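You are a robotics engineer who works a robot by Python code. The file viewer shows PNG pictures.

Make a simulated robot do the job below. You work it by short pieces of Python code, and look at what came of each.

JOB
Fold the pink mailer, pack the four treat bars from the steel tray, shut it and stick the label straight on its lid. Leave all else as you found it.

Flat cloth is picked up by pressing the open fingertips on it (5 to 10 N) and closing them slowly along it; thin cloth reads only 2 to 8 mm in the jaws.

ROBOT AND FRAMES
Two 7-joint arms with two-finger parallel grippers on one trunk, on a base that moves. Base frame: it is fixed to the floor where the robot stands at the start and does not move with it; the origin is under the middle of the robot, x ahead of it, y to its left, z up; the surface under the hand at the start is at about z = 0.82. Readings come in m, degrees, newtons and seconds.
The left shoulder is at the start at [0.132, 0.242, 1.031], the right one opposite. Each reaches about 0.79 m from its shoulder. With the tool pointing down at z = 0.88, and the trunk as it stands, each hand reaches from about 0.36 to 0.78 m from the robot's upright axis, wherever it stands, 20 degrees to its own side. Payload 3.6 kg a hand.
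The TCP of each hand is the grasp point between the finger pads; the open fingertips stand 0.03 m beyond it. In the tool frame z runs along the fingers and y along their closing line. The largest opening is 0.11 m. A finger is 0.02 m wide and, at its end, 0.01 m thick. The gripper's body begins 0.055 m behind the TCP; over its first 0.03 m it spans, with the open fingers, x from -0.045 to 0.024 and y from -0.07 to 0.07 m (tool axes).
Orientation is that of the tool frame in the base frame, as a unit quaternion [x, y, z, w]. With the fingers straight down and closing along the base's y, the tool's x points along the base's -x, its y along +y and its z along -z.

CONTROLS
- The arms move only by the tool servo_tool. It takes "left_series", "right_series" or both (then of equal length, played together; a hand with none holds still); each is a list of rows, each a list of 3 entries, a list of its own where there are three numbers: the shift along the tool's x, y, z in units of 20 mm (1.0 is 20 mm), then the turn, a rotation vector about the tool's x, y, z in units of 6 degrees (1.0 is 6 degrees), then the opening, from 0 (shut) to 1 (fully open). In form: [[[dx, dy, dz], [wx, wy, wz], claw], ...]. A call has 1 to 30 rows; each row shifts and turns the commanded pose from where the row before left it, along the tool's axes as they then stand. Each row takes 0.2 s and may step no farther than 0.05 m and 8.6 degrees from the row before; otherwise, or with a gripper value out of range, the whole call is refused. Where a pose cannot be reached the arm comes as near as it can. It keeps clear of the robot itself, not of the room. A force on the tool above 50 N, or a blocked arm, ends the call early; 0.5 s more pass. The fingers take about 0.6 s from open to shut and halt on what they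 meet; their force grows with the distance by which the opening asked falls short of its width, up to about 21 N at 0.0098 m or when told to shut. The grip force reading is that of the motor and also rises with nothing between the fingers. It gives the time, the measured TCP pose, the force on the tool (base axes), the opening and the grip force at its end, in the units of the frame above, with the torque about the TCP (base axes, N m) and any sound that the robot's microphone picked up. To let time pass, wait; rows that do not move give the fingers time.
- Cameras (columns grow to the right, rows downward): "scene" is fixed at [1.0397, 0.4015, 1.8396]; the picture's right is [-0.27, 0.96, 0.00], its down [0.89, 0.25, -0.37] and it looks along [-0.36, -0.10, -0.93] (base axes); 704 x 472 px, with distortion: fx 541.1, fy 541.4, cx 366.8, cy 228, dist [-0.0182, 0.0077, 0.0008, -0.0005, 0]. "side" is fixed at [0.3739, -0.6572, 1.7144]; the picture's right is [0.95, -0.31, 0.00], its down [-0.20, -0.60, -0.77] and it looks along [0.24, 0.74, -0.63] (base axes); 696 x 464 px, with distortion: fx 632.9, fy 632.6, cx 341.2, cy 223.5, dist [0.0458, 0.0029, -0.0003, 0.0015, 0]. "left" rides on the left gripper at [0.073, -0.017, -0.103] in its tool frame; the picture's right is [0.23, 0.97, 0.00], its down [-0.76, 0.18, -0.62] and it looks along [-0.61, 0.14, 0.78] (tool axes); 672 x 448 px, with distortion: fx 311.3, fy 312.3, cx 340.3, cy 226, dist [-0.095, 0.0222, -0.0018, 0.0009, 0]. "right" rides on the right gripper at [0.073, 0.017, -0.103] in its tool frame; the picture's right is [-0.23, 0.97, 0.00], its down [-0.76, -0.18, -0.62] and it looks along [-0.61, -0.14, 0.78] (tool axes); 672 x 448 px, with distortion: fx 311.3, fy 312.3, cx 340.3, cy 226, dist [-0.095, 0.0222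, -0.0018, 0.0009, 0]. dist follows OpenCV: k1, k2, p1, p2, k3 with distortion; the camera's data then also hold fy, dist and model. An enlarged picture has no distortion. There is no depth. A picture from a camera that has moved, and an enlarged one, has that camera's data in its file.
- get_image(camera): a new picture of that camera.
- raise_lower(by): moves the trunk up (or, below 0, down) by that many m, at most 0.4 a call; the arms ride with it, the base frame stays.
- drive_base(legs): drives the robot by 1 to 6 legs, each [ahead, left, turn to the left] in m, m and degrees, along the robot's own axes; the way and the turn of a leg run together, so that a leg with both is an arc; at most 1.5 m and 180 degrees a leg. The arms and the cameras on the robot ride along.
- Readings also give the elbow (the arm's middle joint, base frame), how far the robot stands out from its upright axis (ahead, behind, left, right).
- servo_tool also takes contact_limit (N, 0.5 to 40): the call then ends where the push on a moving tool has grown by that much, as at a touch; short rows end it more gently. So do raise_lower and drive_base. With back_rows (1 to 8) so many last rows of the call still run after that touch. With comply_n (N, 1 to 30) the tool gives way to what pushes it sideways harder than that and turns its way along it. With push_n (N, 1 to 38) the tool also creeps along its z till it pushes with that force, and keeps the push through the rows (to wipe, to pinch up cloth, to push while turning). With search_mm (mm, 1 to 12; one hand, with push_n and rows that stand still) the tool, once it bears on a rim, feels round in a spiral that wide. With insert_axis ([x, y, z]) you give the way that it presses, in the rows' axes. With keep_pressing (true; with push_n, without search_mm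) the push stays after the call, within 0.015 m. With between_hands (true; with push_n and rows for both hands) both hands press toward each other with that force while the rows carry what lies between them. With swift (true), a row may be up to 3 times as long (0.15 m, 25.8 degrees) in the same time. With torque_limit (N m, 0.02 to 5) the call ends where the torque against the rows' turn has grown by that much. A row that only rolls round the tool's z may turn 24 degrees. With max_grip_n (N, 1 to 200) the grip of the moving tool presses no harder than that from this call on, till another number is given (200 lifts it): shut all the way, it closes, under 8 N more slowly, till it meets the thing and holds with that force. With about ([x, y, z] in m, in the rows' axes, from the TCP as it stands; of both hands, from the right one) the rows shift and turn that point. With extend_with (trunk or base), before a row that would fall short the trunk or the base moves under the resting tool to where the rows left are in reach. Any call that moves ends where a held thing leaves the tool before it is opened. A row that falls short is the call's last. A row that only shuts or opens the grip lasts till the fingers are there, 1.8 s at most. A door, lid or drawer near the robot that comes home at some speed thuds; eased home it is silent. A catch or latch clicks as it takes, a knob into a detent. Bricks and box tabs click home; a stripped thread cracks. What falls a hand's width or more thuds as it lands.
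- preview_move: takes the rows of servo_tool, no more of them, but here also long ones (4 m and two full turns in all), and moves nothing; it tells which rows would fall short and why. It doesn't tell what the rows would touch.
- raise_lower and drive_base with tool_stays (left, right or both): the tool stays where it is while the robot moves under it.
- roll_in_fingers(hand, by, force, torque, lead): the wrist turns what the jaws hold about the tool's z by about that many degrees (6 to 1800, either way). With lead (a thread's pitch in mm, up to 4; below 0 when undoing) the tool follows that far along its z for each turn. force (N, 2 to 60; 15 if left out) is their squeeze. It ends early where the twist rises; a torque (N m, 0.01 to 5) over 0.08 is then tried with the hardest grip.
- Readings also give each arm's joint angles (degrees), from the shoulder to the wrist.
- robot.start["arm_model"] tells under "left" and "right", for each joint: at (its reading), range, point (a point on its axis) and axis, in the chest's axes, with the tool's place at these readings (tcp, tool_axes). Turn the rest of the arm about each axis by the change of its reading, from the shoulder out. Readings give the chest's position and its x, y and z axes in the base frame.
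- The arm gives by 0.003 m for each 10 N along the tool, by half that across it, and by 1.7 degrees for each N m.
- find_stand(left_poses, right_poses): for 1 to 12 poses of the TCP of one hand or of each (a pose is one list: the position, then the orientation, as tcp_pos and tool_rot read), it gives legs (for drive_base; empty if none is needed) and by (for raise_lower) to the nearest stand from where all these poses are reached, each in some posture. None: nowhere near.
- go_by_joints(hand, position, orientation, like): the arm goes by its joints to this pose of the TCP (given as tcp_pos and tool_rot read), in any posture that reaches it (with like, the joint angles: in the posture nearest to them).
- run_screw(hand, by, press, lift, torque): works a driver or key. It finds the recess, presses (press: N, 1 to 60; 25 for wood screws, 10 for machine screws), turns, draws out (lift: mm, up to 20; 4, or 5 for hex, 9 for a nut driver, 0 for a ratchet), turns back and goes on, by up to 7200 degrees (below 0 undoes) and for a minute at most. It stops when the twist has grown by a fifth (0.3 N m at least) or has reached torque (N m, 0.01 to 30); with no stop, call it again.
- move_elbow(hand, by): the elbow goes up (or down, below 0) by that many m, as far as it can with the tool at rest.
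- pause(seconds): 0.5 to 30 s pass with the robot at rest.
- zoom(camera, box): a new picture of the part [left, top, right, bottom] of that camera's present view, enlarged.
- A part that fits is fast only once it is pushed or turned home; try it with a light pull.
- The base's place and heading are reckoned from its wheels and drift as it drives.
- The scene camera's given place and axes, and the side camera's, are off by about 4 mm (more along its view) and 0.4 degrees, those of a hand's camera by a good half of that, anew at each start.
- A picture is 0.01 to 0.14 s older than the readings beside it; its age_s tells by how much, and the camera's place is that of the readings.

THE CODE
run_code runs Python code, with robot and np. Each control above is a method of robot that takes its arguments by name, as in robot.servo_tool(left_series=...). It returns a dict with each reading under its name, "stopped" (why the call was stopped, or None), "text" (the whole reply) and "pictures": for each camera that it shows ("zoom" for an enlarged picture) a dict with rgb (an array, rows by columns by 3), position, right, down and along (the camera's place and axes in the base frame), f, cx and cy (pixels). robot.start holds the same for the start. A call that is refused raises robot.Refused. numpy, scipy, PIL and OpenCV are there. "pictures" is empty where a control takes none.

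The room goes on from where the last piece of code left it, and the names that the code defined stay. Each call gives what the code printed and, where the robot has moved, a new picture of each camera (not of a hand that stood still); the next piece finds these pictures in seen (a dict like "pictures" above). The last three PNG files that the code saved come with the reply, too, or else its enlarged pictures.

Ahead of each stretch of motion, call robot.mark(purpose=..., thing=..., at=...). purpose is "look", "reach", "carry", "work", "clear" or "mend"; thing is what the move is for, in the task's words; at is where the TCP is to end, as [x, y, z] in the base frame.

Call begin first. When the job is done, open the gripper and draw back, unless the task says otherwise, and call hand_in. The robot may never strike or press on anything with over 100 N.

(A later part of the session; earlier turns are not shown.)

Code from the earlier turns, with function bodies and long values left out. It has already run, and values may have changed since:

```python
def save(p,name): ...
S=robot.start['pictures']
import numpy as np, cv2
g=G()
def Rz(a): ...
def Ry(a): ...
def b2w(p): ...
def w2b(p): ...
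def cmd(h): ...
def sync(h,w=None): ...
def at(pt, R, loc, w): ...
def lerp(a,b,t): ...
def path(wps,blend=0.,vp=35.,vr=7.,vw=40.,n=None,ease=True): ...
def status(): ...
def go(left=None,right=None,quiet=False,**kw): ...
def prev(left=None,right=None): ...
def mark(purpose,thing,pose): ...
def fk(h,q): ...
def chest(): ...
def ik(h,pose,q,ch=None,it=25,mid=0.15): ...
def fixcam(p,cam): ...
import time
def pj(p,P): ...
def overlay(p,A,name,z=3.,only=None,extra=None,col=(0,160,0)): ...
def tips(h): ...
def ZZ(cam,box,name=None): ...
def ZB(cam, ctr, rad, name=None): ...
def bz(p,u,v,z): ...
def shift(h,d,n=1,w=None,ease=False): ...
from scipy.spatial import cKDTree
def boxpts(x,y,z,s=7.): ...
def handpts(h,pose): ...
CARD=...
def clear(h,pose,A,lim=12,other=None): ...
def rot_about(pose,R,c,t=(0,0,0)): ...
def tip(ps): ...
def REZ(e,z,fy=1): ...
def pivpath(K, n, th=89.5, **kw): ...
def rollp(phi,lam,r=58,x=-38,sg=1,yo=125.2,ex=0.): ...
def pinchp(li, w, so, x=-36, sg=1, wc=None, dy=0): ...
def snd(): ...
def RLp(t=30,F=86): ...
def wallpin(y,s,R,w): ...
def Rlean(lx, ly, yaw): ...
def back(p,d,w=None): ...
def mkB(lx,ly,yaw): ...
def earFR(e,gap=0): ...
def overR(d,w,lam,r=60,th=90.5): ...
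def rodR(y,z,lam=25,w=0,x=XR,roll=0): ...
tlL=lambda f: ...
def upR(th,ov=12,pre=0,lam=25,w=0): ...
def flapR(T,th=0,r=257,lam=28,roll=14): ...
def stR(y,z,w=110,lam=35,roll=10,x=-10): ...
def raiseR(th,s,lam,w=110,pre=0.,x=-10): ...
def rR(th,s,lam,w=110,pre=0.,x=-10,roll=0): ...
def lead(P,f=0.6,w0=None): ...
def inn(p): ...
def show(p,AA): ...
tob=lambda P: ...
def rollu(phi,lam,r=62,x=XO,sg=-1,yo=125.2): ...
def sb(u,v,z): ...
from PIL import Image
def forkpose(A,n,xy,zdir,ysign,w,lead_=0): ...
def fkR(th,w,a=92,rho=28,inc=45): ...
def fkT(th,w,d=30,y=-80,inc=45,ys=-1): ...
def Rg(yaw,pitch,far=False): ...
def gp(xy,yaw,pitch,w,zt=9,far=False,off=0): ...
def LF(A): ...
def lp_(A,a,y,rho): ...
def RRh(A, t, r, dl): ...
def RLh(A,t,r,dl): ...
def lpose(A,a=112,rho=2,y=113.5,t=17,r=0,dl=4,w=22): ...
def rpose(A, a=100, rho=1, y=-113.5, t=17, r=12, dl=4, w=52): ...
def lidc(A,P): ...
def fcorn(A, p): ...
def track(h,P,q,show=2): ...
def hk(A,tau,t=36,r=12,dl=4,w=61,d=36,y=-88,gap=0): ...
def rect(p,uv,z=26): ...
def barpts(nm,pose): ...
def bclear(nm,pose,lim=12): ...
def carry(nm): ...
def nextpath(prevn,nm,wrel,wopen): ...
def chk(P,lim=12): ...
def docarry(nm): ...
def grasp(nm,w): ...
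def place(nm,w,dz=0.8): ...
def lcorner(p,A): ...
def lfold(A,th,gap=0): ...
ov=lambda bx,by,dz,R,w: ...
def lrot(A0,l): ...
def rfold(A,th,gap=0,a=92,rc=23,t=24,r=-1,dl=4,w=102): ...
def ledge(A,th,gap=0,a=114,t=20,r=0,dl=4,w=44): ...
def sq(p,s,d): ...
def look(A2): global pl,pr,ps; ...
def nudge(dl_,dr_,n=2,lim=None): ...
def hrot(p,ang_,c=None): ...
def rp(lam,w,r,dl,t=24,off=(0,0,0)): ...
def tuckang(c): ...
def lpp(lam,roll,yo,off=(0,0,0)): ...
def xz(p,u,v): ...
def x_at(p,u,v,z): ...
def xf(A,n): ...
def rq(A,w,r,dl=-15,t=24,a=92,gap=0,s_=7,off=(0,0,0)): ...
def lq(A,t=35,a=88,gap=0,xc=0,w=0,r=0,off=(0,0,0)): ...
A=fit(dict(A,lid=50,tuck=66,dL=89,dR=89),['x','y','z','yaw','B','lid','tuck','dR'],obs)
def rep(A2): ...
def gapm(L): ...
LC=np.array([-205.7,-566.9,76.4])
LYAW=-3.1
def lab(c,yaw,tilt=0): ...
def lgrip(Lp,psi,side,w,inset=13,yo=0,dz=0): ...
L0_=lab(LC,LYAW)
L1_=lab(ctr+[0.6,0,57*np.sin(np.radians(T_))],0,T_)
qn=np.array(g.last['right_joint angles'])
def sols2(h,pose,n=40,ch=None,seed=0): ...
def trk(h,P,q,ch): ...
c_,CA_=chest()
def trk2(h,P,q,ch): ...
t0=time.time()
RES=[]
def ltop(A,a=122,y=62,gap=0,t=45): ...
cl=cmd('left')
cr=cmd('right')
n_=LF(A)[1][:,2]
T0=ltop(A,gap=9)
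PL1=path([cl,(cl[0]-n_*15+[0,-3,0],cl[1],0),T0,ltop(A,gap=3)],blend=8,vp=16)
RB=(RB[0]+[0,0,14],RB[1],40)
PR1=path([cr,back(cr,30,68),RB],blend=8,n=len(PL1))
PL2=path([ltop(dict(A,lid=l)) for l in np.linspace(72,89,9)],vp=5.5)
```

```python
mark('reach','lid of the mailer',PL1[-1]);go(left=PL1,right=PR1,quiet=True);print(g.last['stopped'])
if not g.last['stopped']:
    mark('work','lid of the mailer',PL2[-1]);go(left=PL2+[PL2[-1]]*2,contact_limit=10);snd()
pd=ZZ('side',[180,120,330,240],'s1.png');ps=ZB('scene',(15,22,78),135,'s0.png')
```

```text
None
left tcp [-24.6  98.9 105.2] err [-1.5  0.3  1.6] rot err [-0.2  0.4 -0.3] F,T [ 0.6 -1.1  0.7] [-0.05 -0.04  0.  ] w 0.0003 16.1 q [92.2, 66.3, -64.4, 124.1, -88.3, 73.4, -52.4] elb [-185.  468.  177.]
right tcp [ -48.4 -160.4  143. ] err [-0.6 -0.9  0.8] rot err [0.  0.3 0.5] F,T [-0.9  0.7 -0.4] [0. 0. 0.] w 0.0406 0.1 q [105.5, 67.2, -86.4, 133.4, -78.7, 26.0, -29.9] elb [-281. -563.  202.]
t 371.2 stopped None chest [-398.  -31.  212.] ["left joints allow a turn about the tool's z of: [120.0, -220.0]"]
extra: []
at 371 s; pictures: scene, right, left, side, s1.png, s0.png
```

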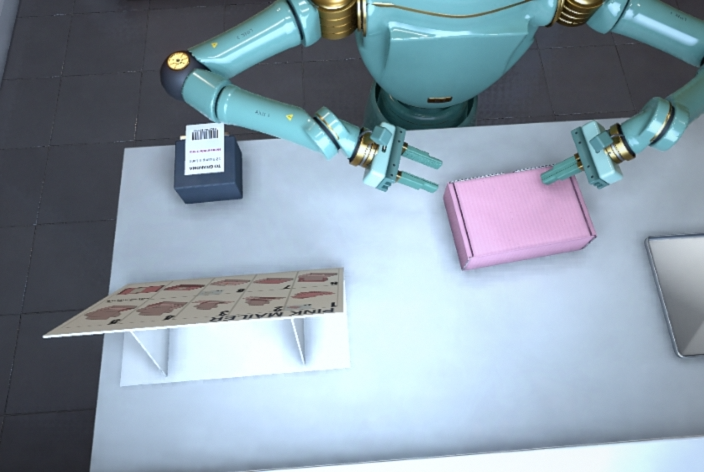

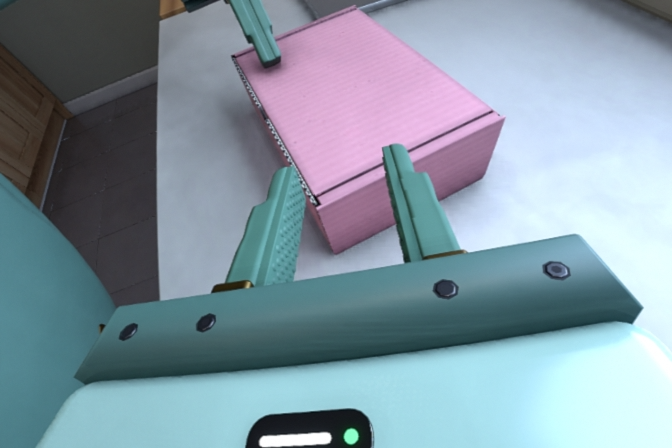

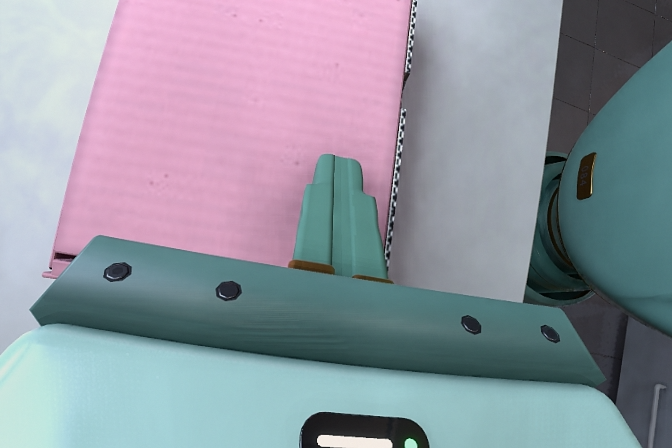

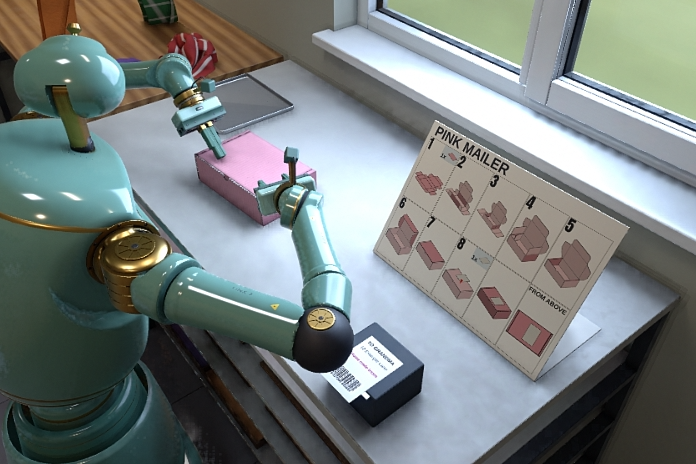

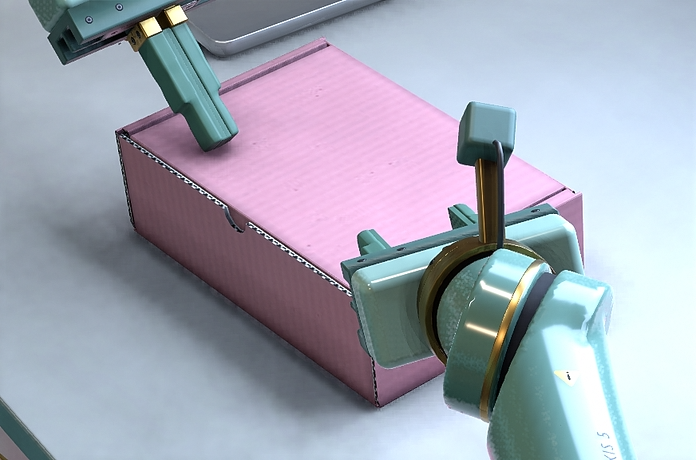

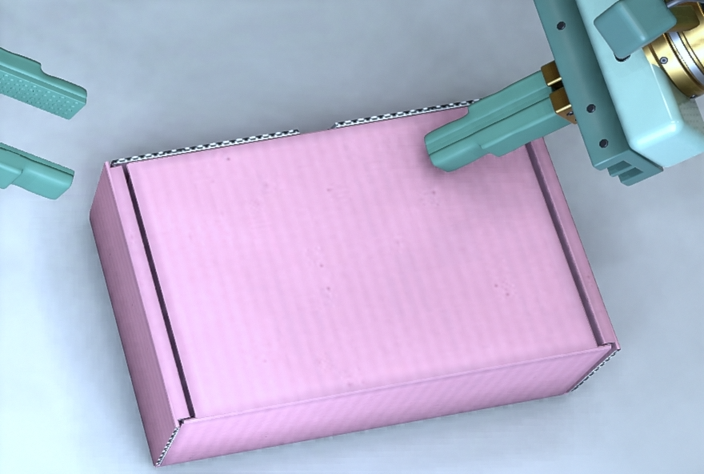

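```python
BY=270;ch=(c_+[0,0,BY/1000],CA_);qn=np.array(g.last['right_joint angles'])
PSI=25;SIDE=1
G0=lgrip(L0_,PSI,SIDE,30);PRE=back(G0,55);PRE=(PRE[0]+[0,0,6],PRE[1],40);G1=lgrip(L1_,PSI,SIDE,0)
def fkw(h,q,ch):
    T,O,P,Ax=fk(h,q);c,CA=ch;return w2b(CA@T+c),g.R.T@CA@O,w2b(P@CA.T+c)
PRN=boxpts((-242,-119),(-632,-505),(0,77),12);LBP=boxpts((-266,-230),(-604,-524),(75,77),6);TREE=cKDTree(np.vstack([PRN,LBP]))
for q0 in([36,76,-115,66,26,126,52],[10,76,-80,66,24,120,58],[50,76,-132,66,26,130,50]):
    q,e,a,J=ik('right',PRE,q0,ch,it=30,mid=0.0);print('target',q.round(0),round(e,1),'elbow',J[3].round(0))
    for s in np.linspace(0,1,11):
        T,O,J=fkw('right',qn+(q-qn)*s,ch);H=np.vstack(list(handpts('right',(T,O,40)).values()));m=H[:,0]>-218+0.089*H[:,1]
        print('   ',T.round(0),'z',O[:,2].round(1),'elb',J[3].round(0),'printer',round(TREE.query(H)[0].min()),'table',round(H[m,2].min()) if m.any() else None,'card',round(cKDTree(CARD).query(H)[0].min()))
    Pq=path([PRE,G0,(G0[0]+[15,0,60],G0[1],0),(G1[0]+[0,0,50],G1[1],0),G1],blend=20,vp=35);print(trk('right',Pq,q,ch)[1])
```

```text
target [  23.   69. -115.   51.   18.  146.   42.] 0.0 elbow [-429. -553.  337.]
    [ -49. -159.  413.] z [ 0.3  0.9 -0.3] elb [-281. -562.  470.] printer 395 table 388 card 251
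    [ -49. -190.  323.] z [ 0.2  0.8 -0.5] elb [-284. -562.  448.] printer 326 table 286 card 203
    [ -78. -217.  251.] z [ 0.   0.9 -0.5] elb [-291. -562.  426.] printer 242 table 207 card 143
    [-117. -241.  200.] z [-0.2  0.9 -0.4] elb [-300. -561.  406.] printer 177 table 158 card 138
    [-155. -265.  168.] z [-0.2  1.  -0.2] elb [-313. -560.  388.] printer 95 table 90 card 173
    [-183. -295.  146.] z [-0.1  1.  -0. ] elb [-329. -559.  372.] printer 26 table 37 card 216
    [-204. -334.  126.] z [0.1 1.  0.1] elb [-346. -558.  359.] printer 3 table 16 card 246
    [-224. -385.  104.] z [0.4 0.9 0.2] elb [-366. -557.  349.] printer 1 table 27 card 265
    [-251. -449.   85.] z [0.6 0.8 0.2] elb [-386. -556.  341.] printer 2 table 27 card 286
    [-286. -521.   75.] z [0.8 0.6 0.1] elb [-407. -554.  338.] printer 11 table 46 card 318
    [-328. -596.   82.] z [0.9 0.4 0. ] elb [-429. -553.  337.] printer 34 table None card 377
err 0 step 10 marg 20 elbZ 217 q [52.0, 15.0, -101.0, 95.0, 102.0, 73.0, -5.0] elb [-241.0, -343.0, 217.0]
target [  4.  70. -82.  51.  14. 132.  55.] 0.0 elbow [-458. -552.  344.]
    [ -49. -159.  413.] z [ 0.3  0.9 -0.3] elb [-281. -562.  470.] printer 395 table 388 card 251
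    [ -42. -189.  334.] z [ 0.2  0.9 -0.5] elb [-285. -562.  445.] printer 333 table 298 card 202
    [ -59. -217.  266.] z [ 0.1  0.9 -0.5] elb [-294. -562.  421.] printer 253 table 223 card 139
    [ -89. -242.  213.] z [-0.   0.9 -0.4] elb [-307. -561.  399.] printer 189 table 171 card 127
    [-120. -267.  175.] z [-0.1  1.  -0.2] elb [-323. -560.  380.] printer 107 table 106 card 154
    [-149. -298.  147.] z [-0.   1.  -0.1] elb [-342. -559.  364.] printer 41 table 47 card 197
    [-174. -337.  123.] z [0.2 1.  0.1] elb [-363. -558.  351.] printer 2 table 17 card 221
    [-200. -389.  100.] z [0.4 0.9 0.1] elb [-386. -556.  343.] printer 1 table 31 card 244
    [-233. -451.   82.] z [0.6 0.8 0.1] elb [-410. -555.  339.] printer 1 table 15 card 268
    [-277. -522.   73.] z [0.8 0.6 0.1] elb [-434. -553.  339.] printer 2 table 40 card 309
    [-328. -596.   82.] z [0.9 0.4 0. ] elb [-458. -552.  344.] printer 34 table None card 377
err 0 step 10 marg 20 elbZ 178 q [33.0, 15.0, -76.0, 95.0, 99.0, 51.0, -10.0] elb [-326.0, -333.0, 178.0]
target [  30.   67. -127.   51.   18.  154.   35.] 0.0 elbow [-417. -551.  333.]
    [ -49. -159.  413.] z [ 0.3  0.9 -0.3] elb [-281. -562.  470.] printer 395 table 388 card 251
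    [ -53. -190.  318.] z [ 0.2  0.8 -0.5] elb [-283. -562.  449.] printer 323 table 281 card 204
    [ -87. -217.  244.] z [-0.   0.9 -0.5] elb [-288. -561.  428.] printer 238 table 200 card 146
    [-132. -240.  195.] z [-0.2  0.9 -0.4] elb [-297. -560.  408.] printer 172 table 153 card 144
    [-172. -264.  166.] z [-0.3  1.  -0.2] elb [-308. -559.  390.] printer 88 table 84 card 182
    [-200. -293.  147.] z [-0.1  1.   0. ] elb [-322. -558.  374.] printer 17 table 34 card 220
    [-219. -332.  129.] z [0.1 1.  0.2] elb [-338. -557.  360.] printer 2 table 25 card 255
    [-236. -383.  108.] z [0.4 0.9 0.2] elb [-356. -556.  349.] printer 1 table 26 card 276
    [-259. -447.   88.] z [0.6 0.8 0.2] elb [-376. -554.  340.] printer 1 table 32 card 295
    [-291. -520.   77.] z [0.8 0.6 0.1] elb [-396. -553.  335.] printer 15 table 49 card 323
    [-328. -596.   82.] z [0.9 0.4 0. ] elb [-417. -551.  333.] printer 34 table None card 377
err 0 step 11 marg 19 elbZ 223 q [55.0, 15.0, -104.0, 95.0, 103.0, 76.0, -4.0] elb [-232.0, -342.0, 223.0]
at 371 s; pictures: none, as the robot has not moved
```

```python
print(g.last['text'])
AX=np.array([-515,-20,0.])
def chs(dx,dy,dyaw,by):
    cw=w2b(c_);cw=Rz(dyaw)@(cw-AX)+AX+[dx,dy,by];return b2w(cw),Rz(dyaw)@CA_
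t0=time.time();RES=[]
for dx,dy,dyaw,by in((-150,-100,0,0),(-200,-100,0,0),(-250,-100,0,0),(-200,-180,0,0),(-200,0,-20,0),(-120,0,-25,0),(-200,-100,0,120),(-130,-150,0,100),(-250,0,0,60)):
  ch=chs(dx,dy,dyaw,by)
  for psi in(10,25,40):
      side=1
      G0=lgrip(L0_,psi,side,30);G1=lgrip(L1_,psi,side,0)
      Pq=path([back(G0,50),G0,(G0[0]+[15,0,60],G0[1],0),(G1[0]+[0,0,50],G1[1],0),G1],blend=20,vp=45)
      seenq=[]
      for q,J,m in sols2('right',Pq[0],10,ch,seed=psi):
        if abs(q[5])>105 or m<3 or any(np.abs(q-q2)[:6].max()<30 for q2 in seenq): continue
        seenq.append(q)
        for side in(1,-1):
            if side==-1:
                q=q.copy();q[6]+=-180 if q[6]>0 else 180;Pq2=[(p[0],p[1]@Rz(180),p[2]) for p in Pq]
            else: Pq2=Pq
            o_=trk2('right',Pq2,q,ch)
            if o_ is None: continue
            Q,E,mm=o_;ez=min([e[2] for e in E if e[0]>-330]+[999])
            if ez<110 or np.abs(Q[:,5]).max()>108: continue
            RES.append((mm,(dx,dy,dyaw,by),psi,side,Q[0].round(0),Q[-1].round(0),E[0].round(0),E[-1].round(0),np.abs(np.diff(Q,axis=0)).max().round(0),np.abs(Q[0]-qn).max().round(0)))
  if time.time()-t0>110: print('cut',dx,dy);break
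RES.sort(key=lambda r:-r[0])
for r_ in RES[:30]: print(round(r_[0]),*r_[1:])
```

```text
t: 371.2
left_tcp_pos: [0.4847, 0.6253, 0.9252]
left_tool_rot: [0.774, -0.502, 0.327, 0.202]
left_force: [1.0, -0.7, 0.7]
left_mean force: [0.51, -0.66, 1.5]
left_ft_torque: [-0.03, -0.06, 0.0]
left_gripper_width: 0.0003
left_finger_force: 16.1
left_joint angles: [92.2, 66.3, -64.4, 124.1, -88.3, 73.4, -52.4]
left_elbow: [0.1851, 0.894, 0.9974]
right_tcp_pos: [0.5709, 0.3796, 0.963]
right_tool_rot: [0.544, 0.611, 0.411, -0.403]
right_force: [-1.1, 0.3, -0.4]
right_mean force: [0.19, -0.24, 0.08]
right_ft_torque: [0.0, 0.0, 0.0]
right_gripper_width: 0.0406
right_finger_force: 0.1
right_joint angles: [105.5, 67.2, -86.4, 133.4, -78.7, 26.0, -29.9]
right_elbow: [0.5269, -0.0827, 1.0215]
left joints allow a turn about the tool's z of: [120.0, -220.0]
trunk travel left (down, up): [-0.146, 0.617]
robot x, y, heading: [0.0915, 0.3109, 19.5]
stands out: [0.528, 0.305, 0.588, 0.581]
chest position: [0.1988, 0.3519, 1.0324]
chest axes: [[0.8948, 0.3134, -0.318], [-0.3305, 0.9438, 0.0001], [0.3002, 0.105, 0.9481]]
35 (-250, 0, 0, 60) 40 -1 [ 13.  86. -27.  72.   0.  78. -57.] [ 88.  13. -87.  75. -13. -19.  11.] [-658. -584.  226.] [-366. -343.  160.] 12.0 92.0
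18 (-250, 0, 0, 60) 25 -1 [ 111.   98. -129.   91. -124.  -55.  142.] [ 107.    5. -115.   79.    2.  -52.   46.] [-700. -582.  247.] [-341. -303.  244.] 24.0 171.0
18 (-250, 0, 0, 60) 25 1 [ 111.   98. -129.   91. -124.  -56.  -38.] [ 107.    5. -115.   79.    2.  -52. -134.] [-700. -582.  247.] [-341. -303.  244.] 24.0 82.0
17 (-250, 0, 0, 60) 10 1 [ 106.  102. -126.  107.  -98.  -42.  -74.] [ 101.   -1. -108.   75.   17.  -73. -142.] [-724. -578.  251.] [-343. -268.  219.] 22.0 68.0
17 (-250, 0, 0, 60) 10 -1 [-21.  52.  32. 107. -22.  20. -20.] [ 67.  -5. -60.  75. -10. -60.  -8.] [-771. -519.  113.] [-406. -243.   74.] 17.0 127.0
17 (-250, 0, 0, 60) 10 -1 [ 106.  102. -126.  107.  -98.  -42.  106.] [ 101.   -1. -108.   75.   17.  -73.   38.] [-724. -578.  251.] [-343. -268.  218.] 22.0 136.0
15 (-250, 0, 0, 60) 10 1 [ 52. 100. -80. 107.  67.  55.  77.] [ 79.  -0. -76.  75. 143.  67. -28.] [-690. -583.  289.] [-376. -268.  119.] 19.0 146.0
15 (-250, 0, 0, 60) 25 -1 [-36.  74.  30.  91.   9.  49. -53.] [ 56.  -7. -39.  79.   5. -38. -54.] [-723. -572.  205.] [-441. -234.   38.] 26.0 142.0
15 (-250, 0, 0, 60) 25 1 [-36.  74.  30.  91.   9.  49. 127.] [ 56.  -7. -39.  79.   5. -38. 126.] [-723. -572.  205.] [-441. -234.   38.] 26.0 157.0
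14 (-200, -100, 0, 120) 40 1 [ -5.  92. -32.  95.  25.  74.  91.] [ 57.  -9. -53.  68.   6. -20. 125.] [-609. -686.  314.] [-392. -323.  100.] 19.0 121.0
14 (-200, -100, 0, 120) 40 -1 [ -5.  92. -32.  95.  25.  74. -89.] [ 57.  -9. -53.  68.   6. -20. -55.] [-609. -686.  314.] [-392. -323.  100.] 19.0 111.0
14 (-200, -100, 0, 120) 25 1 [  96.   96. -133.  109. -102.  -61.  -71.] [  91.   -9. -108.   68.   -2.  -59. -141.] [-648. -683.  309.] [-309. -325.  226.] 16.0 87.0
14 (-200, -100, 0, 120) 25 -1 [  96.   96. -133.  109. -102.  -61.  109.] [  91.   -9. -108.   68.   -2.  -59.   39.] [-648. -683.  309.] [-309. -325.  226.] 16.0 139.0
14 (-200, -100, 0, 120) 25 1 [ -1.  97. -44. 109.  51.  72.  68.] [ 65.  -9. -71.  68. 136.  45. -24.] [-606. -686.  334.] [-368. -318.  126.] 25.0 130.0
14 (-200, -100, 0, 120) 25 -1 [ -8.  98. -38. 109. -87. -74. 108.] [ 65.  -9. -71.  68. -20. -45.  -1.] [-600. -686.  337.] [-368. -318.  126.] 34.0 138.0
13 (-200, -100, 0, 120) 25 1 [  92.   96. -129.  109.   46.   61.   76.] [  89.   -8. -104.   68.  145.   58.    4.] [-645. -683.  311.] [-313. -328.  215.] 16.0 125.0
13 (-200, -100, 0, 120) 40 -1 [ 101.   92. -134.   95. -119.  -71.  134.] [  92.   -3. -109.   68.  -23.  -38.   47.] [-623. -685.  305.] [-304. -358.  231.] 16.0 164.0
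13 (-200, -100, 0, 120) 40 1 [ 101.   92. -134.   95. -119.  -71.  -45.] [  92.   -3. -109.   68.  -23.  -38. -133.] [-622. -685.  305.] [-304. -358.  231.] 16.0 97.0
10 (-250, 0, 0, 60) 10 1 [-22.  53.  32. 107. -19.  20. 158.] [ 60. -11. -47.  75. -17. -54. 158.] [-771. -521.  116.] [-432. -213.   51.] 12.0 188.0
9 (-250, -100, 0, 0) 25 -1 [-42.  66.  45. 119.   8.  22. -39.] [ 78. -13. -61.  66.   1. -47. -19.] [-761. -659.  137.] [-381. -302.   65.] 28.0 148.0
9 (-250, 0, 0, 60) 40 -1 [ 17.  47.  31.  72. -78.  92. -20.] [  58.   -5.  -33.   75. -149.   33.   67.] [-656. -513.   65.] [-433. -251.   43.] 8.0 117.0
8 (-120, 0, -25, 0) 40 -1 [ 60.  72. -52.  87. -25.  66. -29.] [ 110.  -15. -108.   81.  -11.  -30.   41.] [-705. -594.  129.] [-332. -355.  204.] 11.0 54.0
8 (-250, -100, 0, 0) 25 1 [-42.  67.  45. 119.   8.  22. 141.] [ 75. -15. -56.  66.  -1. -46. 155.] [-761. -659.  137.] [-390. -293.   55.] 29.0 171.0
8 (-200, 0, -20, 0) 40 -1 [ 70.  68. -61.  79. -22.  64. -29.] [ 103.  -15. -101.   61.  -16.  -14.   30.] [-708. -600.  131.] [-385. -323.  172.] 10.0 56.0
7 (-200, 0, -20, 0) 40 1 [ 117.   67. -127.   78. -132.  -69.  -15.] [  84.  -16.  -73.   61. -149.   18.  -67.] [-682. -610.  209.] [-404. -309.   93.] 11.0 95.0
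7 (-200, -180, 0, 0) 40 1 [ 105.  109. -115.  125. -143.  -37.  -38.] [ 112.  -16. -114.   64.    4.  -39. -137.] [-706. -749.  198.] [-301. -368.  212.] 56.0 65.0
7 (-200, -180, 0, 0) 40 -1 [ 105.  109. -115.  125. -143.  -37.  141.] [ 112.  -16. -114.   64.    4.  -39.   43.] [-707. -749.  198.] [-301. -368.  212.] 56.0 171.0
6 (-200, -100, 0, 120) 10 1 [ 43.  93. -87. 120.  71.  71.  46.] [ 71. -17. -81.  59. 129.  69. -20.] [-626. -686.  318.] [-359. -275.  155.] 14.0 150.0
5 (-200, -100, 0, 120) 10 -1 [  87.   95. -129.  120.  -72.  -67.   84.] [  86.  -18. -103.   59.    7.  -76.   36.] [-640. -684.  310.] [-328. -276.  209.] 13.0 114.0
5 (-200, -100, 0, 120) 10 1 [  87.   95. -129.  120.  -72.  -67.  -95.] [  86.  -18. -103.   59.    8.  -76. -144.] [-640. -684.  310.] [-328. -276.  210.] 13.0 93.0
at 371 s; pictures: none, as the robot has not moved
```

```python
q1=ZZ('scene',[90,0,620,160],'s0.png')
sc_=fixcam(S['scene'],'scene')
for u in(150,250,350,450,550): print(u,bz(sc_,u,0,-820),bz(sc_,u,5,-820))
save(robot.start['pictures']['scene'],'st0.png');save(robot.start['pictures']['side'],'st1.png')
print([l for l in robot.start['text'].split('\n') if 'stands' in l or 'robot x' in l]);print(w2b([0,0,0.82]))
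```

```text
150 [-1567.   -994.5  -820. ] [-1537.9  -994.7  -820. ]
250 [-1494.6  -556.   -820. ] [-1465.8  -558.2  -820. ]
350 [-1423.9  -118.8  -820. ] [-1395.4  -123.   -820. ]
450 [-1354.6   318.7  -820. ] [-1326.5   312.4  -820. ]
550 [-1286.6   758.   -820. ] [-1258.7   749.7  -820. ]
['robot x, y, heading: [-0.0029, 0.001, -0.0]', 'stands out: [0.551, 0.27, 0.65, 0.308]']
[-725.4137 -268.3193    0.    ]
at 371 s; pictures: s0.png, st0.png, st1.png
```

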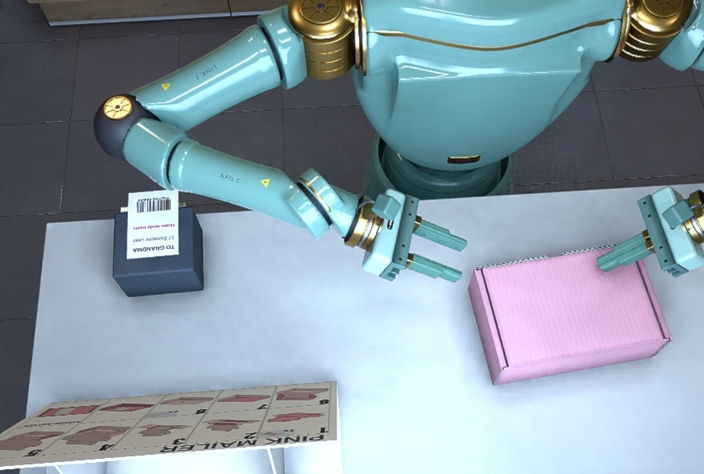

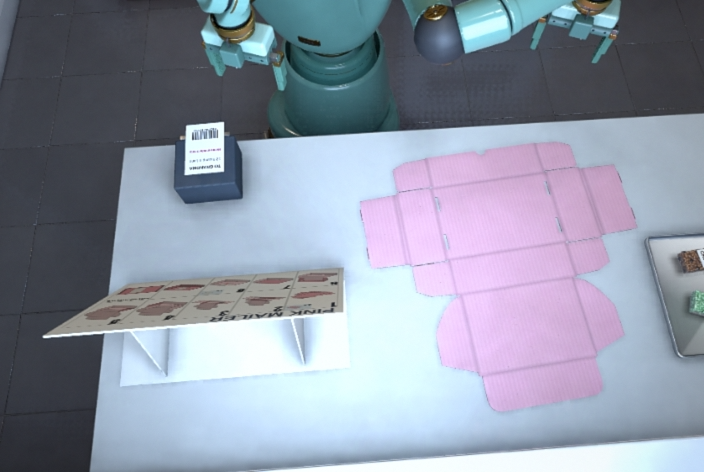

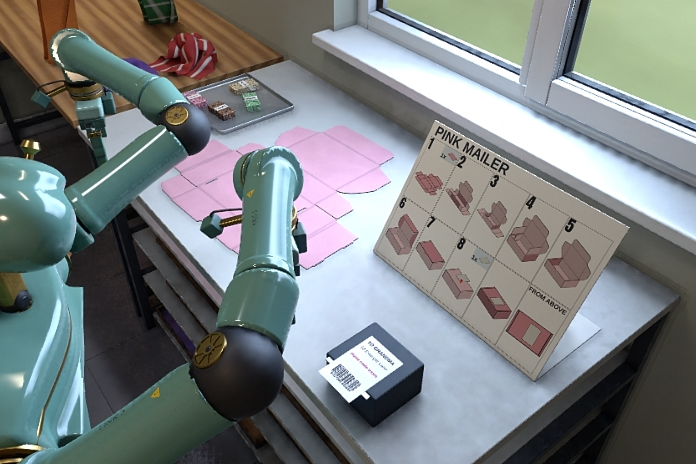

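```python
hd=np.radians(19.5-24.6)
for bk_,lf,psi in((215,0,35),(215,0,42),(235,0,38),(215,40,40)):
    d3=np.array([-bk_*np.cos(hd)-lf*np.sin(hd),-bk_*np.sin(hd)+lf*np.cos(hd),0]);ch=chs(d3[0],d3[1],0,0)
    G0=lgrip(L0_,psi,-1,30);PRE=back(G0,50);G1=lgrip(L1_,psi,-1,0)
    s0=(cmd('right')[0]+d3,cmd('right')[1],40)
    mid=lerp(s0,PRE,0.6);mid=(np.array([-375,-450,135.]),mid[1],34)
    Pq=path([s0,mid,back(G0,75),PRE],blend=40,vp=35)
    dmin=min(TREE.query(np.vstack(list(handpts('right',p).values())))[0].min() for p in Pq)
    q,t1=trk('right',Pq+[G0],qn,ch)
    Pq=path([G0,(G0[0]+[0,0,45],G0[1],0),(G1[0]+[-20,-30,45],G1[1],0),G1],blend=25,vp=35)
    o_=trk2('right',Pq,q,ch)
    print(bk_,lf,psi,'printer',round(dmin),t1)
    if o_ is not None:
        for qq,e in list(zip(o_[0],o_[1]))[::3]+[(o_[0][-1],o_[1][-1])]: print('     ',qq.round(0),e.round(0))
    else: print('     ',trk('right',Pq,q,ch)[1])
```

```text
215 0 35 printer 26 err 0 step 17 marg 8 elbZ 192 q [75.0, 99.0, -87.0, 85.0, 11.0, 69.0, -55.0] elb [-660.0, -564.0, 218.0]
      [ 75. 101. -85.  87.   9.  67. -52.] [-667. -563.  224.]
      [ 77. 102. -79. 104.  15.  47. -44.] [-674. -561.  230.]
      [ 80.  96. -78. 117.  27.  24. -45.] [-644. -566.  213.]
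      [  77.   83.  -69.  124.  109.    5. -118.] [-583. -565.  180.]
      [ 116.   65. -110.  124.  147.   25. -159.] [-485. -539.  217.]
      [ 125.   43. -119.  118.  149.   40. -156.] [-397. -471.  260.]
      [ 128.   22. -123.  105.  154.   45. -150.] [-341. -376.  291.]
      [ 122.   13. -124.   94.  150.   46. -145.] [-317. -327.  262.]
      [ 122.   13. -124.   94.  150.   46. -145.] [-317. -327.  262.]
215 0 42 printer 22 err 0 step 16 marg 9 elbZ 192 q [76.0, 95.0, -87.0, 77.0, -0.0, 80.0, -53.0] elb [-641.0, -566.0, 206.0]
      [ 77.  96. -85.  78.  -2.  78. -49.] [-648. -566.  211.]
      [ 80.  99. -80.  97.   3.  57. -39.] [-658. -564.  219.]
      [ 81.  93. -77. 110.   9.  34. -33.] [-633. -567.  207.]
      [ 84.  82. -76. 118.  14.  12. -26.] [-577. -564.  183.]
      [ 88.  66. -77. 119.  18.  -7. -20.] [-499. -541.  159.]
      [ 91.  49. -78. 114.  21. -22. -17.] [-419. -489.  143.]
      [ 93.  31. -79. 102.  23. -29. -15.] [-356. -414.  137.]
      [ 88.  21. -78.  91.  16. -26. -16.] [-342. -366.  105.]
      [ 88.  21. -78.  91.  16. -26. -16.] [-342. -366.  105.]
235 0 38 printer 24 err 0 step 16 marg 9 elbZ 192 q [75.0, 94.0, -85.0, 79.0, 5.0, 72.0, -51.0] elb [-658.0, -565.0, 204.0]
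      [ 76.  95. -83.  80.   3.  71. -48.] [-664. -564.  210.]
      [ 79.  97. -78.  98.   7.  50. -39.] [-671. -564.  216.]
      [ 81.  91. -76. 110.  15.  27. -34.] [-642. -566.  202.]
      [ 82.  79. -73. 117.  23.   6. -32.] [-584. -560.  175.]
      [ 82.  63. -69. 118.  27. -14. -29.] [-507. -530.  140.]
      [ 84.  45. -69. 112.  29. -28. -25.] [-431. -472.  117.]
      [ 87.  27. -70.  99.  28. -35. -24.] [-373. -392.  110.]
      [ 83.  17. -71.  88.  20. -30. -25.] [-363. -344.   84.]
      [ 83.  17. -71.  88.  20. -30. -25.] [-363. -344.   84.]
215 40 40 printer 23 err 0 step 15 marg 9 elbZ 193 q [77.0, 92.0, -88.0, 67.0, -3.0, 87.0, -53.0] elb [-626.0, -527.0, 198.0]
      [ 79.  94. -86.  68.  -4.  85. -49.] [-633. -527.  204.]
      [ 82.  98. -82.  89.   0.  63. -39.] [-654. -525.  217.]
      [ 83.  95. -80. 105.   7.  40. -33.] [-638. -527.  211.]
      [ 85.  86. -77. 115.  12.  18. -27.] [-593. -527.  192.]
      [ 88.  72. -78. 119.  16.  -3. -20.] [-521. -512.  169.]
      [ 91.  55. -79. 116.  20. -19. -16.] [-440. -470.  152.]
      [ 94.  37. -79. 106.  23. -29. -13.] [-370. -402.  143.]
      [ 88.  27. -78.  96.  15. -27. -14.] [-352. -357.  108.]
      [ 88.  27. -78.  96.  15. -27. -14.] [-352. -357.  108.]
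at 371 s; pictures: none, as the robot has not moved
```

```python
A['lid']=88;A['tuck']=90
PL=shift('left',(-4,8,42),n=4,ease=True)
mark('clear','lid of the mailer',PL[-1]);go(left=PL,quiet=True)
pd=ZZ('side',[180,120,330,240],'s1.png')
PSI=42;G0=lgrip(L0_,PSI,-1,30,inset=12)
mark('reach','label on the printer',G0)
r=robot.drive_base(legs=[[-0.215,0.01,0]]);g.last=r;sync('left');sync('right');status();print([l for l in r['text'].split('\n') if l.startswith(('robot x','chest'))])
```

```text
left tcp [-246.1  138.   145.3] err [0. 0. 0.] rot err [0. 0. 0.] F,T [ 1.4  0.2 -0.5] [-0.02 -0.   -0.01] w 0.0003 16.9 q [96.7, 66.8, -61.3, 123.3, -85.7, 79.4, -52.6] elb [-404.  501.  191.]
right tcp [-266.4 -130.   143. ] err [0. 0. 0.] rot err [0. 0. 0.] F,T [ 0.1  0.2 -0.2] [ 0.01 -0.   -0.06] w 0.0406 0.1 q [105.5, 67.2, -86.4, 133.4, -78.9, 25.8, -29.9] elb [-498. -533.  203.]
t 374.4 stopped None chest [-616.   -3.  213.] []
['robot x, y, heading: [-0.1192, 0.2493, 19.4]', 'chest position: [-0.011, 0.2866, 1.0326]', 'chest axes: [[0.8946, 0.3138, -0.3182], [-0.331, 0.9436, 0.0], [0.3003, 0.1054, 0.948]]']
at 374 s; pictures: scene, right, left, side, s1.png
```

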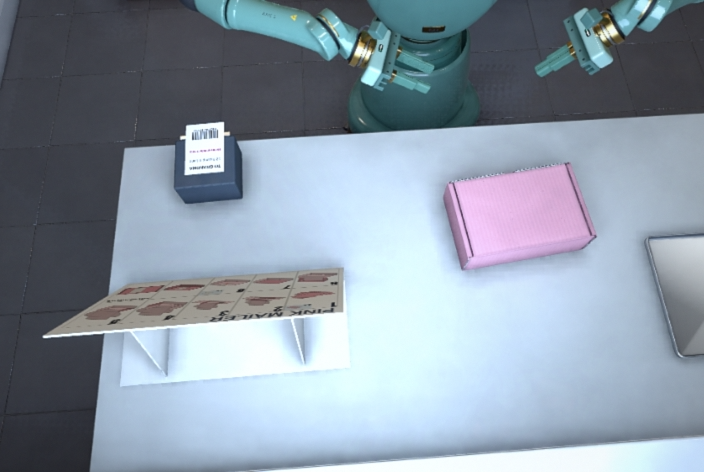

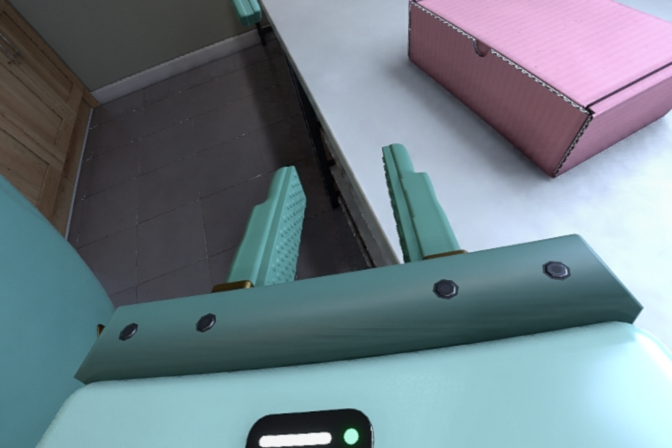

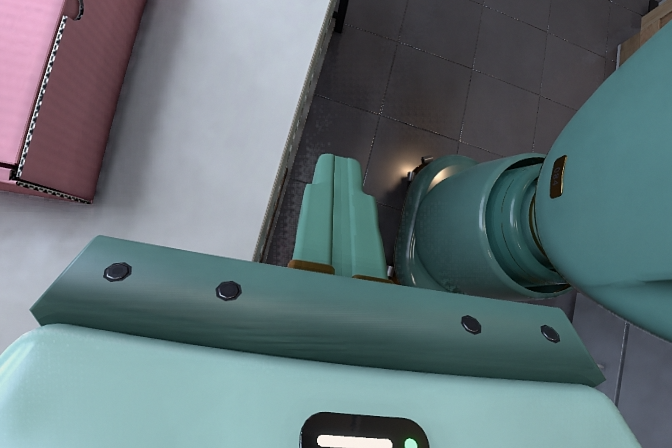

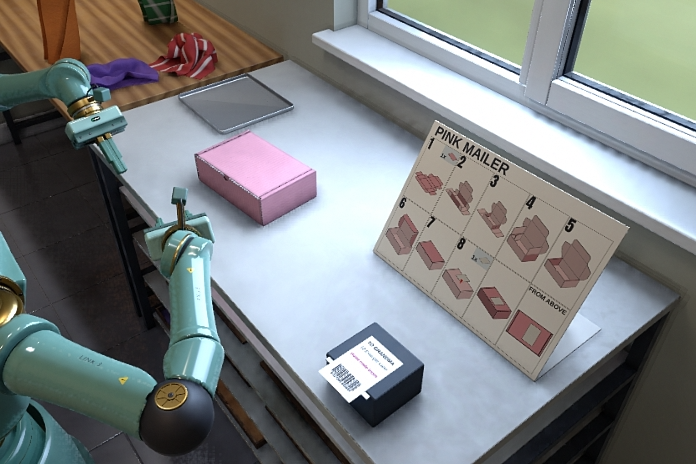

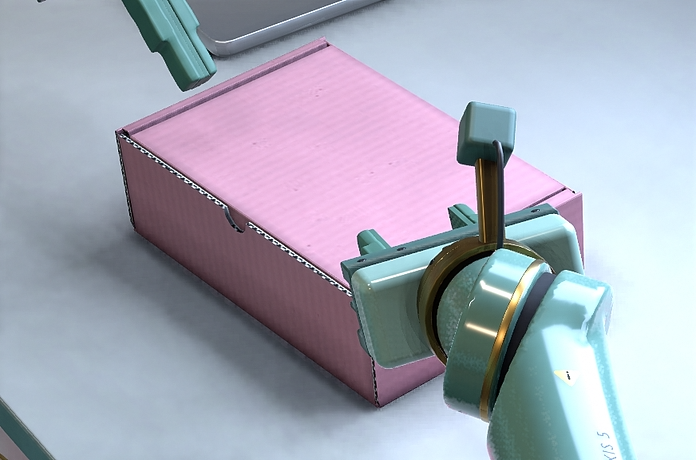

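```python
tr=tips('right');tl_=tips('left')
ps=ZB('scene',tr.mean(0)+[0,-20,0],60,'s0.png');pd=ZB('side',tl_.mean(0)+[0,10,10],60,'s1.png');ps2=ZB('scene',tl_.mean(0)+[0,20,10],60,'s2.png')
overlay(ps,A,'o1.png',only=['F'],extra=tr);overlay(pd,A,'o2.png',only=['F'],extra=tl_);overlay(ps2,A,'o3.png',only=['F'],extra=tl_)
```

```text
at 374 s; pictures: o1.png, o2.png, o3.png
```

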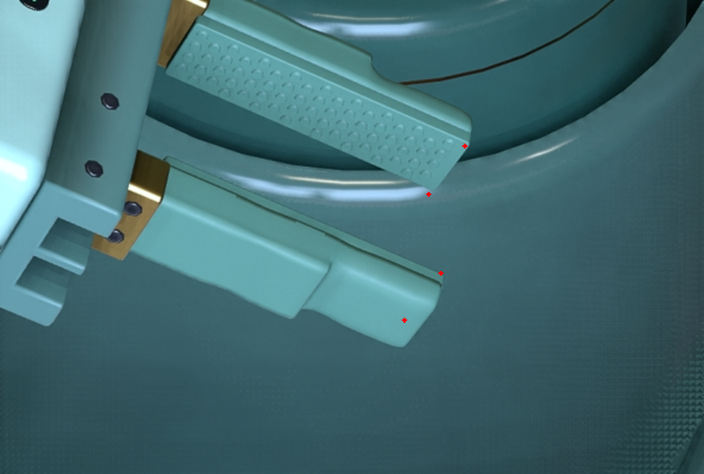

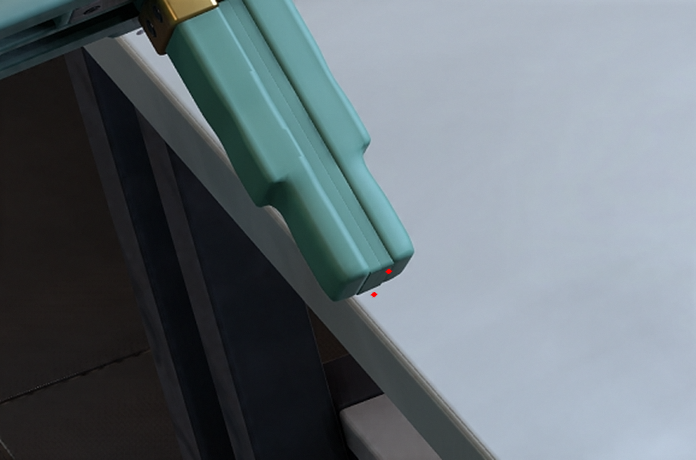

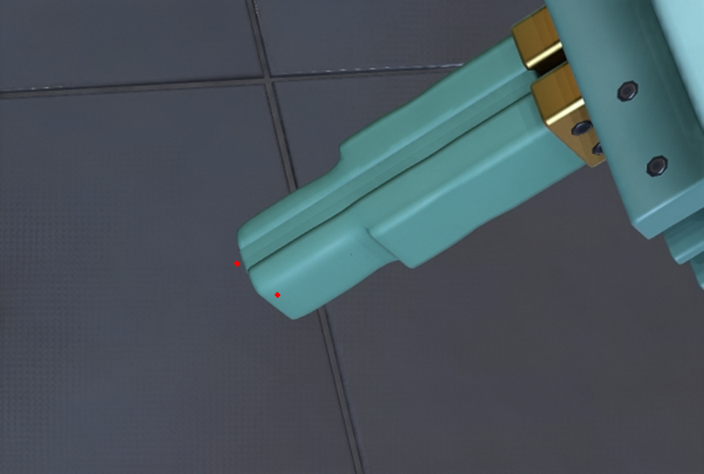

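```python
c_,CA_=chest();qn=np.array(g.last['right_joint angles'])
L0_=lab(LC+[0,0,-1.2],LYAW);G0=lgrip(L0_,PSI,-1,30,inset=12);PRE=back(G0,22)
s0=cmd('right');mid=lerp(s0,PRE,0.6);mid=(np.array([-372,-450,138.]),mid[1],34)
Pq=path([s0,mid,back(G0,72),PRE],blend=36,vp=36)
print(min(TREE.query(np.vstack(list(handpts('right',p).values())))[0].min() for p in Pq[:-2]),len(Pq))
track('right',Pq,qn,show=3);prev(right=Pq)
```

```text
28.502797663480987 18
  worst 0.0 maxstep 15.8 margin 9.4 min elbowZ 192 end [ 75.  94. -88.  72.  -2.  86. -55.] [-644. -558.  205.]
      [102.  71. -84. 134. -71.  26. -36.] [-520. -542.  196.]
      [ 86.  93. -74. 133. -26.  35. -74.] [-635. -559.  209.]
      [ 84. 108. -81. 125. -11.  56. -87.] [-708. -545.  238.]
      [ 82. 114. -86. 110.  -9.  77. -85.] [-735. -533.  253.]
      [ 78. 107. -89.  90.  -6.  88. -75.] [-702. -546.  239.]
      [ 75.  96. -90.  68.  -4.  94. -59.] [-651. -557.  208.]
preview: every row is in reach
at 374 s; pictures: scene, side
```

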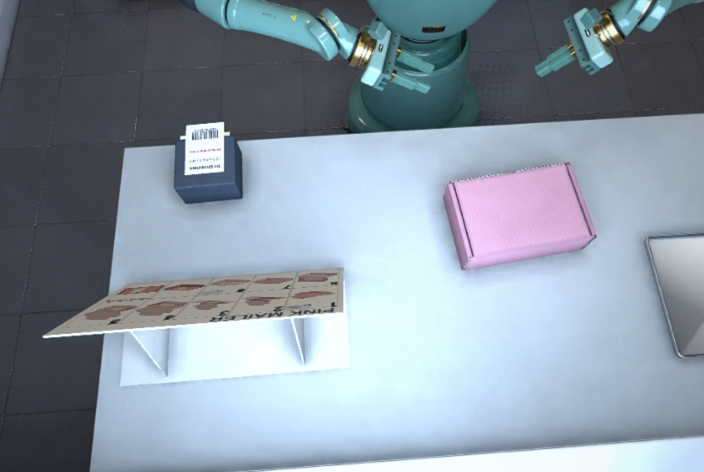

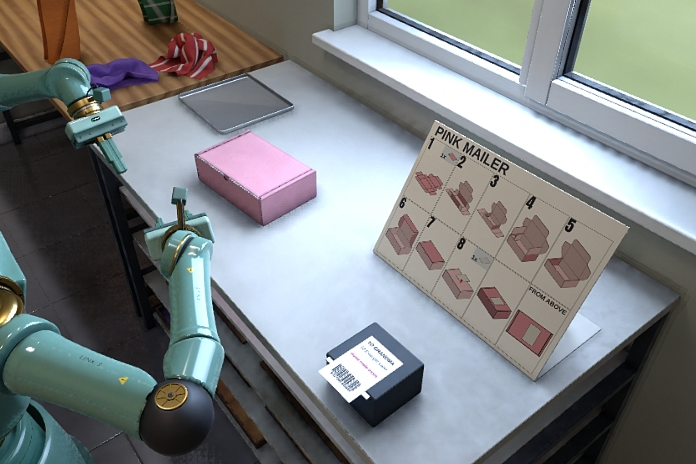

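```python
mark('reach','label on the printer',G0);go(right=Pq)
LCOR=lambda Lp:np.array([Lp[0]+Lp[1]@[sx*57.15,sy*38.1,0] for sx,sy in((-1,-1),(-1,1),(1,1),(1,-1))])
def dots(p,P,name):
    im=np.ascontiguousarray(np.asarray(p['rgb']).astype(np.uint8)).copy()
    for u in pj(p,P): cv2.circle(im,(int(u[0]*16),int(u[1]*16)),36,(255,0,0),-1,cv2.LINE_AA,4)
    Image.fromarray(im).save(name)
pr=ZZ('right',[200,20,500,220],'r0.png');pd=ZB('side',(-255,-575,76),55,'s1.png');ps=ZB('scene',(-255,-575,76),55,'s0.png')
E_=np.vstack([LCOR(L0_),tips('right')]);dots(pr,E_,'o1.png');dots(pd,E_,'o2.png');dots(ps,E_,'o3.png')
```

```text
left tcp [-246.2  137.8  145.5] err [-0.1 -0.2  0.2] rot err [ 0.  -0.  -0.1] F,T [-0.5 -0.3 -0.1] [-0.   -0.01  0.01] w 0.0003 16.5 q [96.3, 66.8, -61.5, 123.2, -85.8, 79.1, -52.8] elb [-407.  497.  191.]
right tcp [-291.5 -597.4   75.2] err [-0.4 -0.3  0. ] rot err [-0.4 -0.3 -0.1] F,T [ 0.7  0.2 -0.3] [ 0.01 -0.    0.  ] w 0.0301 0.2 q [76.6, 93.9, -89.1, 70.7, -2.5, 86.7, -55.3] elb [-643. -558.  205.]
t 378.4 stopped None chest [-619.   -3.  214.] ["right joints allow a turn about the tool's z of: [230.0, -120.0]"]
at 378 s; pictures: scene, right, side, o1.png, o2.png, o3.png
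```

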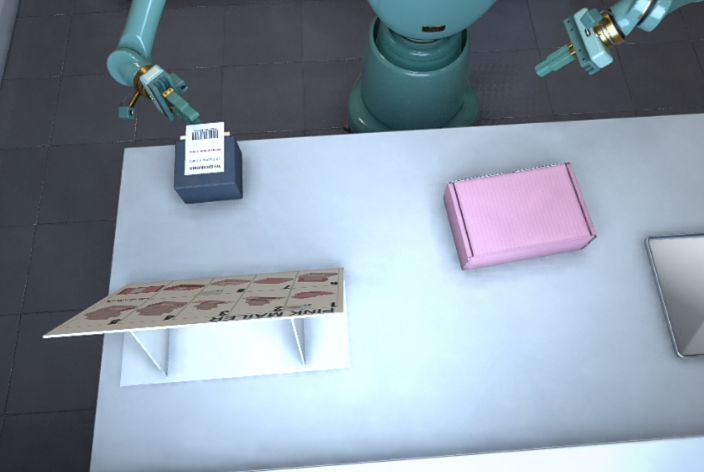

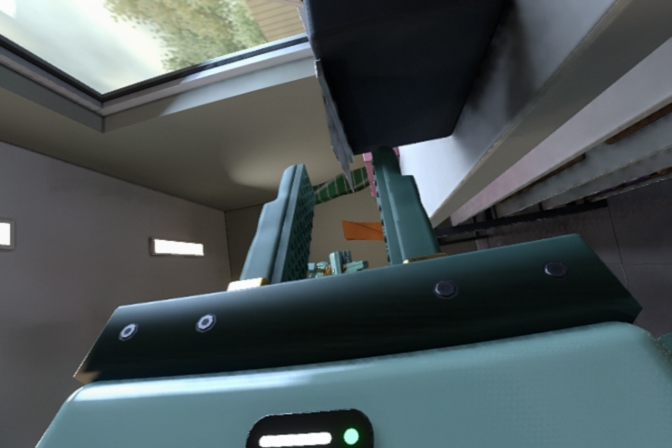

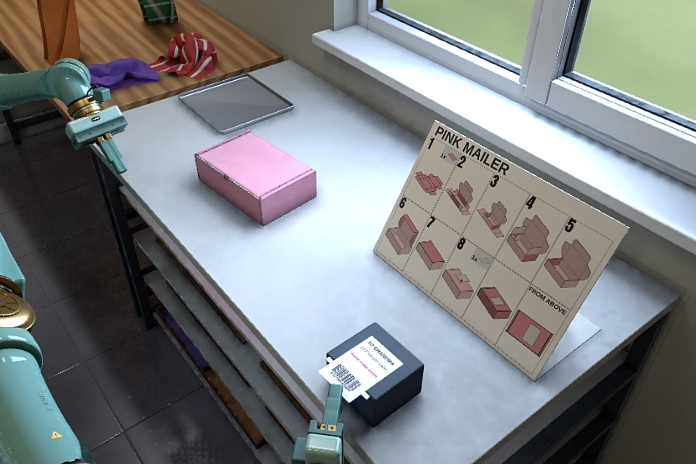

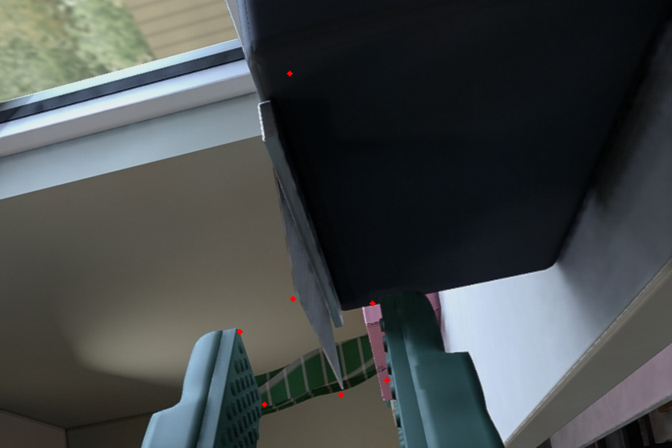

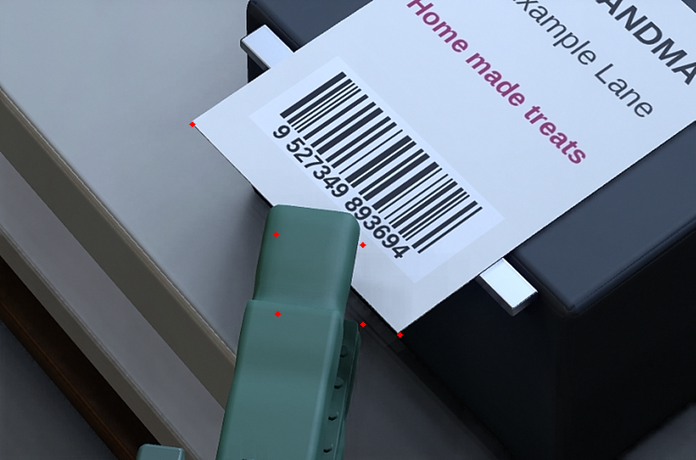

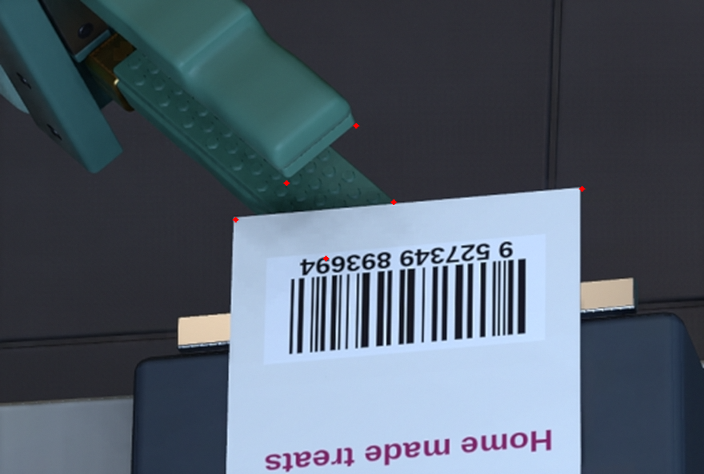

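```python
G0=lgrip(L0_,PSI,-1,30,inset=12.5)
P=path([cmd('right'),(G0[0],G0[1],16)],n=3,ease=False)
P[-2]=lerp(P[0],P[-1],0.7)
go(right=P+[(G0[0],G0[1],0)],quiet=True);status()
FE=L0_[0]+L0_[1]@[57.15,0,0]
def peel(t,dz=0): return rot_about((G0[0],G0[1],0),Rz(LYAW)@Ry(t)@Rz(-LYAW),FE,(0,0,dz))
P=[peel(1.2),peel(3.2),peel(5.5),peel(7.5,1.5),peel(9,5),peel(9,10),peel(9,14)]
mark('carry','label',lgrip(L1_,PSI,-1,0));go(right=P,contact_limit=10);snd()
pr=ZZ('right',[180,0,510,220],'r0.png');pd=ZB('side',(-215,-570,90),85,'s1.png');ps=ZB('scene',(-215,-570,90),85,'s0.png')
```

```text
left tcp [-246.2  137.8  145.4] err [-0.1 -0.2  0.1] rot err [ 0.  -0.  -0.1] F,T [ 0.5 -0.2  0. ] [-0.01  0.04 -0.02] w 0.0003 16.9 q [96.2, 66.8, -61.5, 123.2, -85.8, 79.1, -52.8] elb [-407.  497.  191.]
right tcp [-273.3 -582.9   75.1] err [ 0.2  0.5 -0.1] rot err [ 0.1 -0.5 -0.1] F,T [-2.1 -0.2  1.4] [-0.02 -0.06 -0.18] w 0.0004 21.2 q [76.9, 92.5, -88.0, 72.7, -1.1, 82.3, -53.3] elb [-635. -558.  202.]
t 379.8 stopped None chest [-619.   -3.  215.] ["right joints allow a turn about the tool's z of: [220.0, -120.0]"]
left tcp [-246.1  137.9  145.4] err [ 0.  -0.1  0.1] rot err [0. 0. 0.] F,T [-0.5  0.4  0.1] [ 0.01 -0.   -0.01] w 0.0003 16.3 q [96.2, 66.8, -61.5, 123.2, -85.8, 79.1, -52.8] elb [-407.  497.  191.]
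right tcp [-271.7 -583.3  107.9] err [ 0.3  0.2 -0.7] rot err [-0.1 -0.2 -0.1] F,T [0.3 0.3 0.2] [ 0.01 -0.    0.01] w 0.0007 21.7 q [79.0, 96.3, -80.3, 76.5, -12.2, 76.0, -32.3] elb [-653. -557.  217.]
t 381.7 stopped None chest [-619.   -3.  214.] ["right joints allow a turn about the tool's z of: [210.0, -140.0]"]
extra: []
at 382 s; pictures: scene, right, side, r0.png, s1.png, s0.png
```

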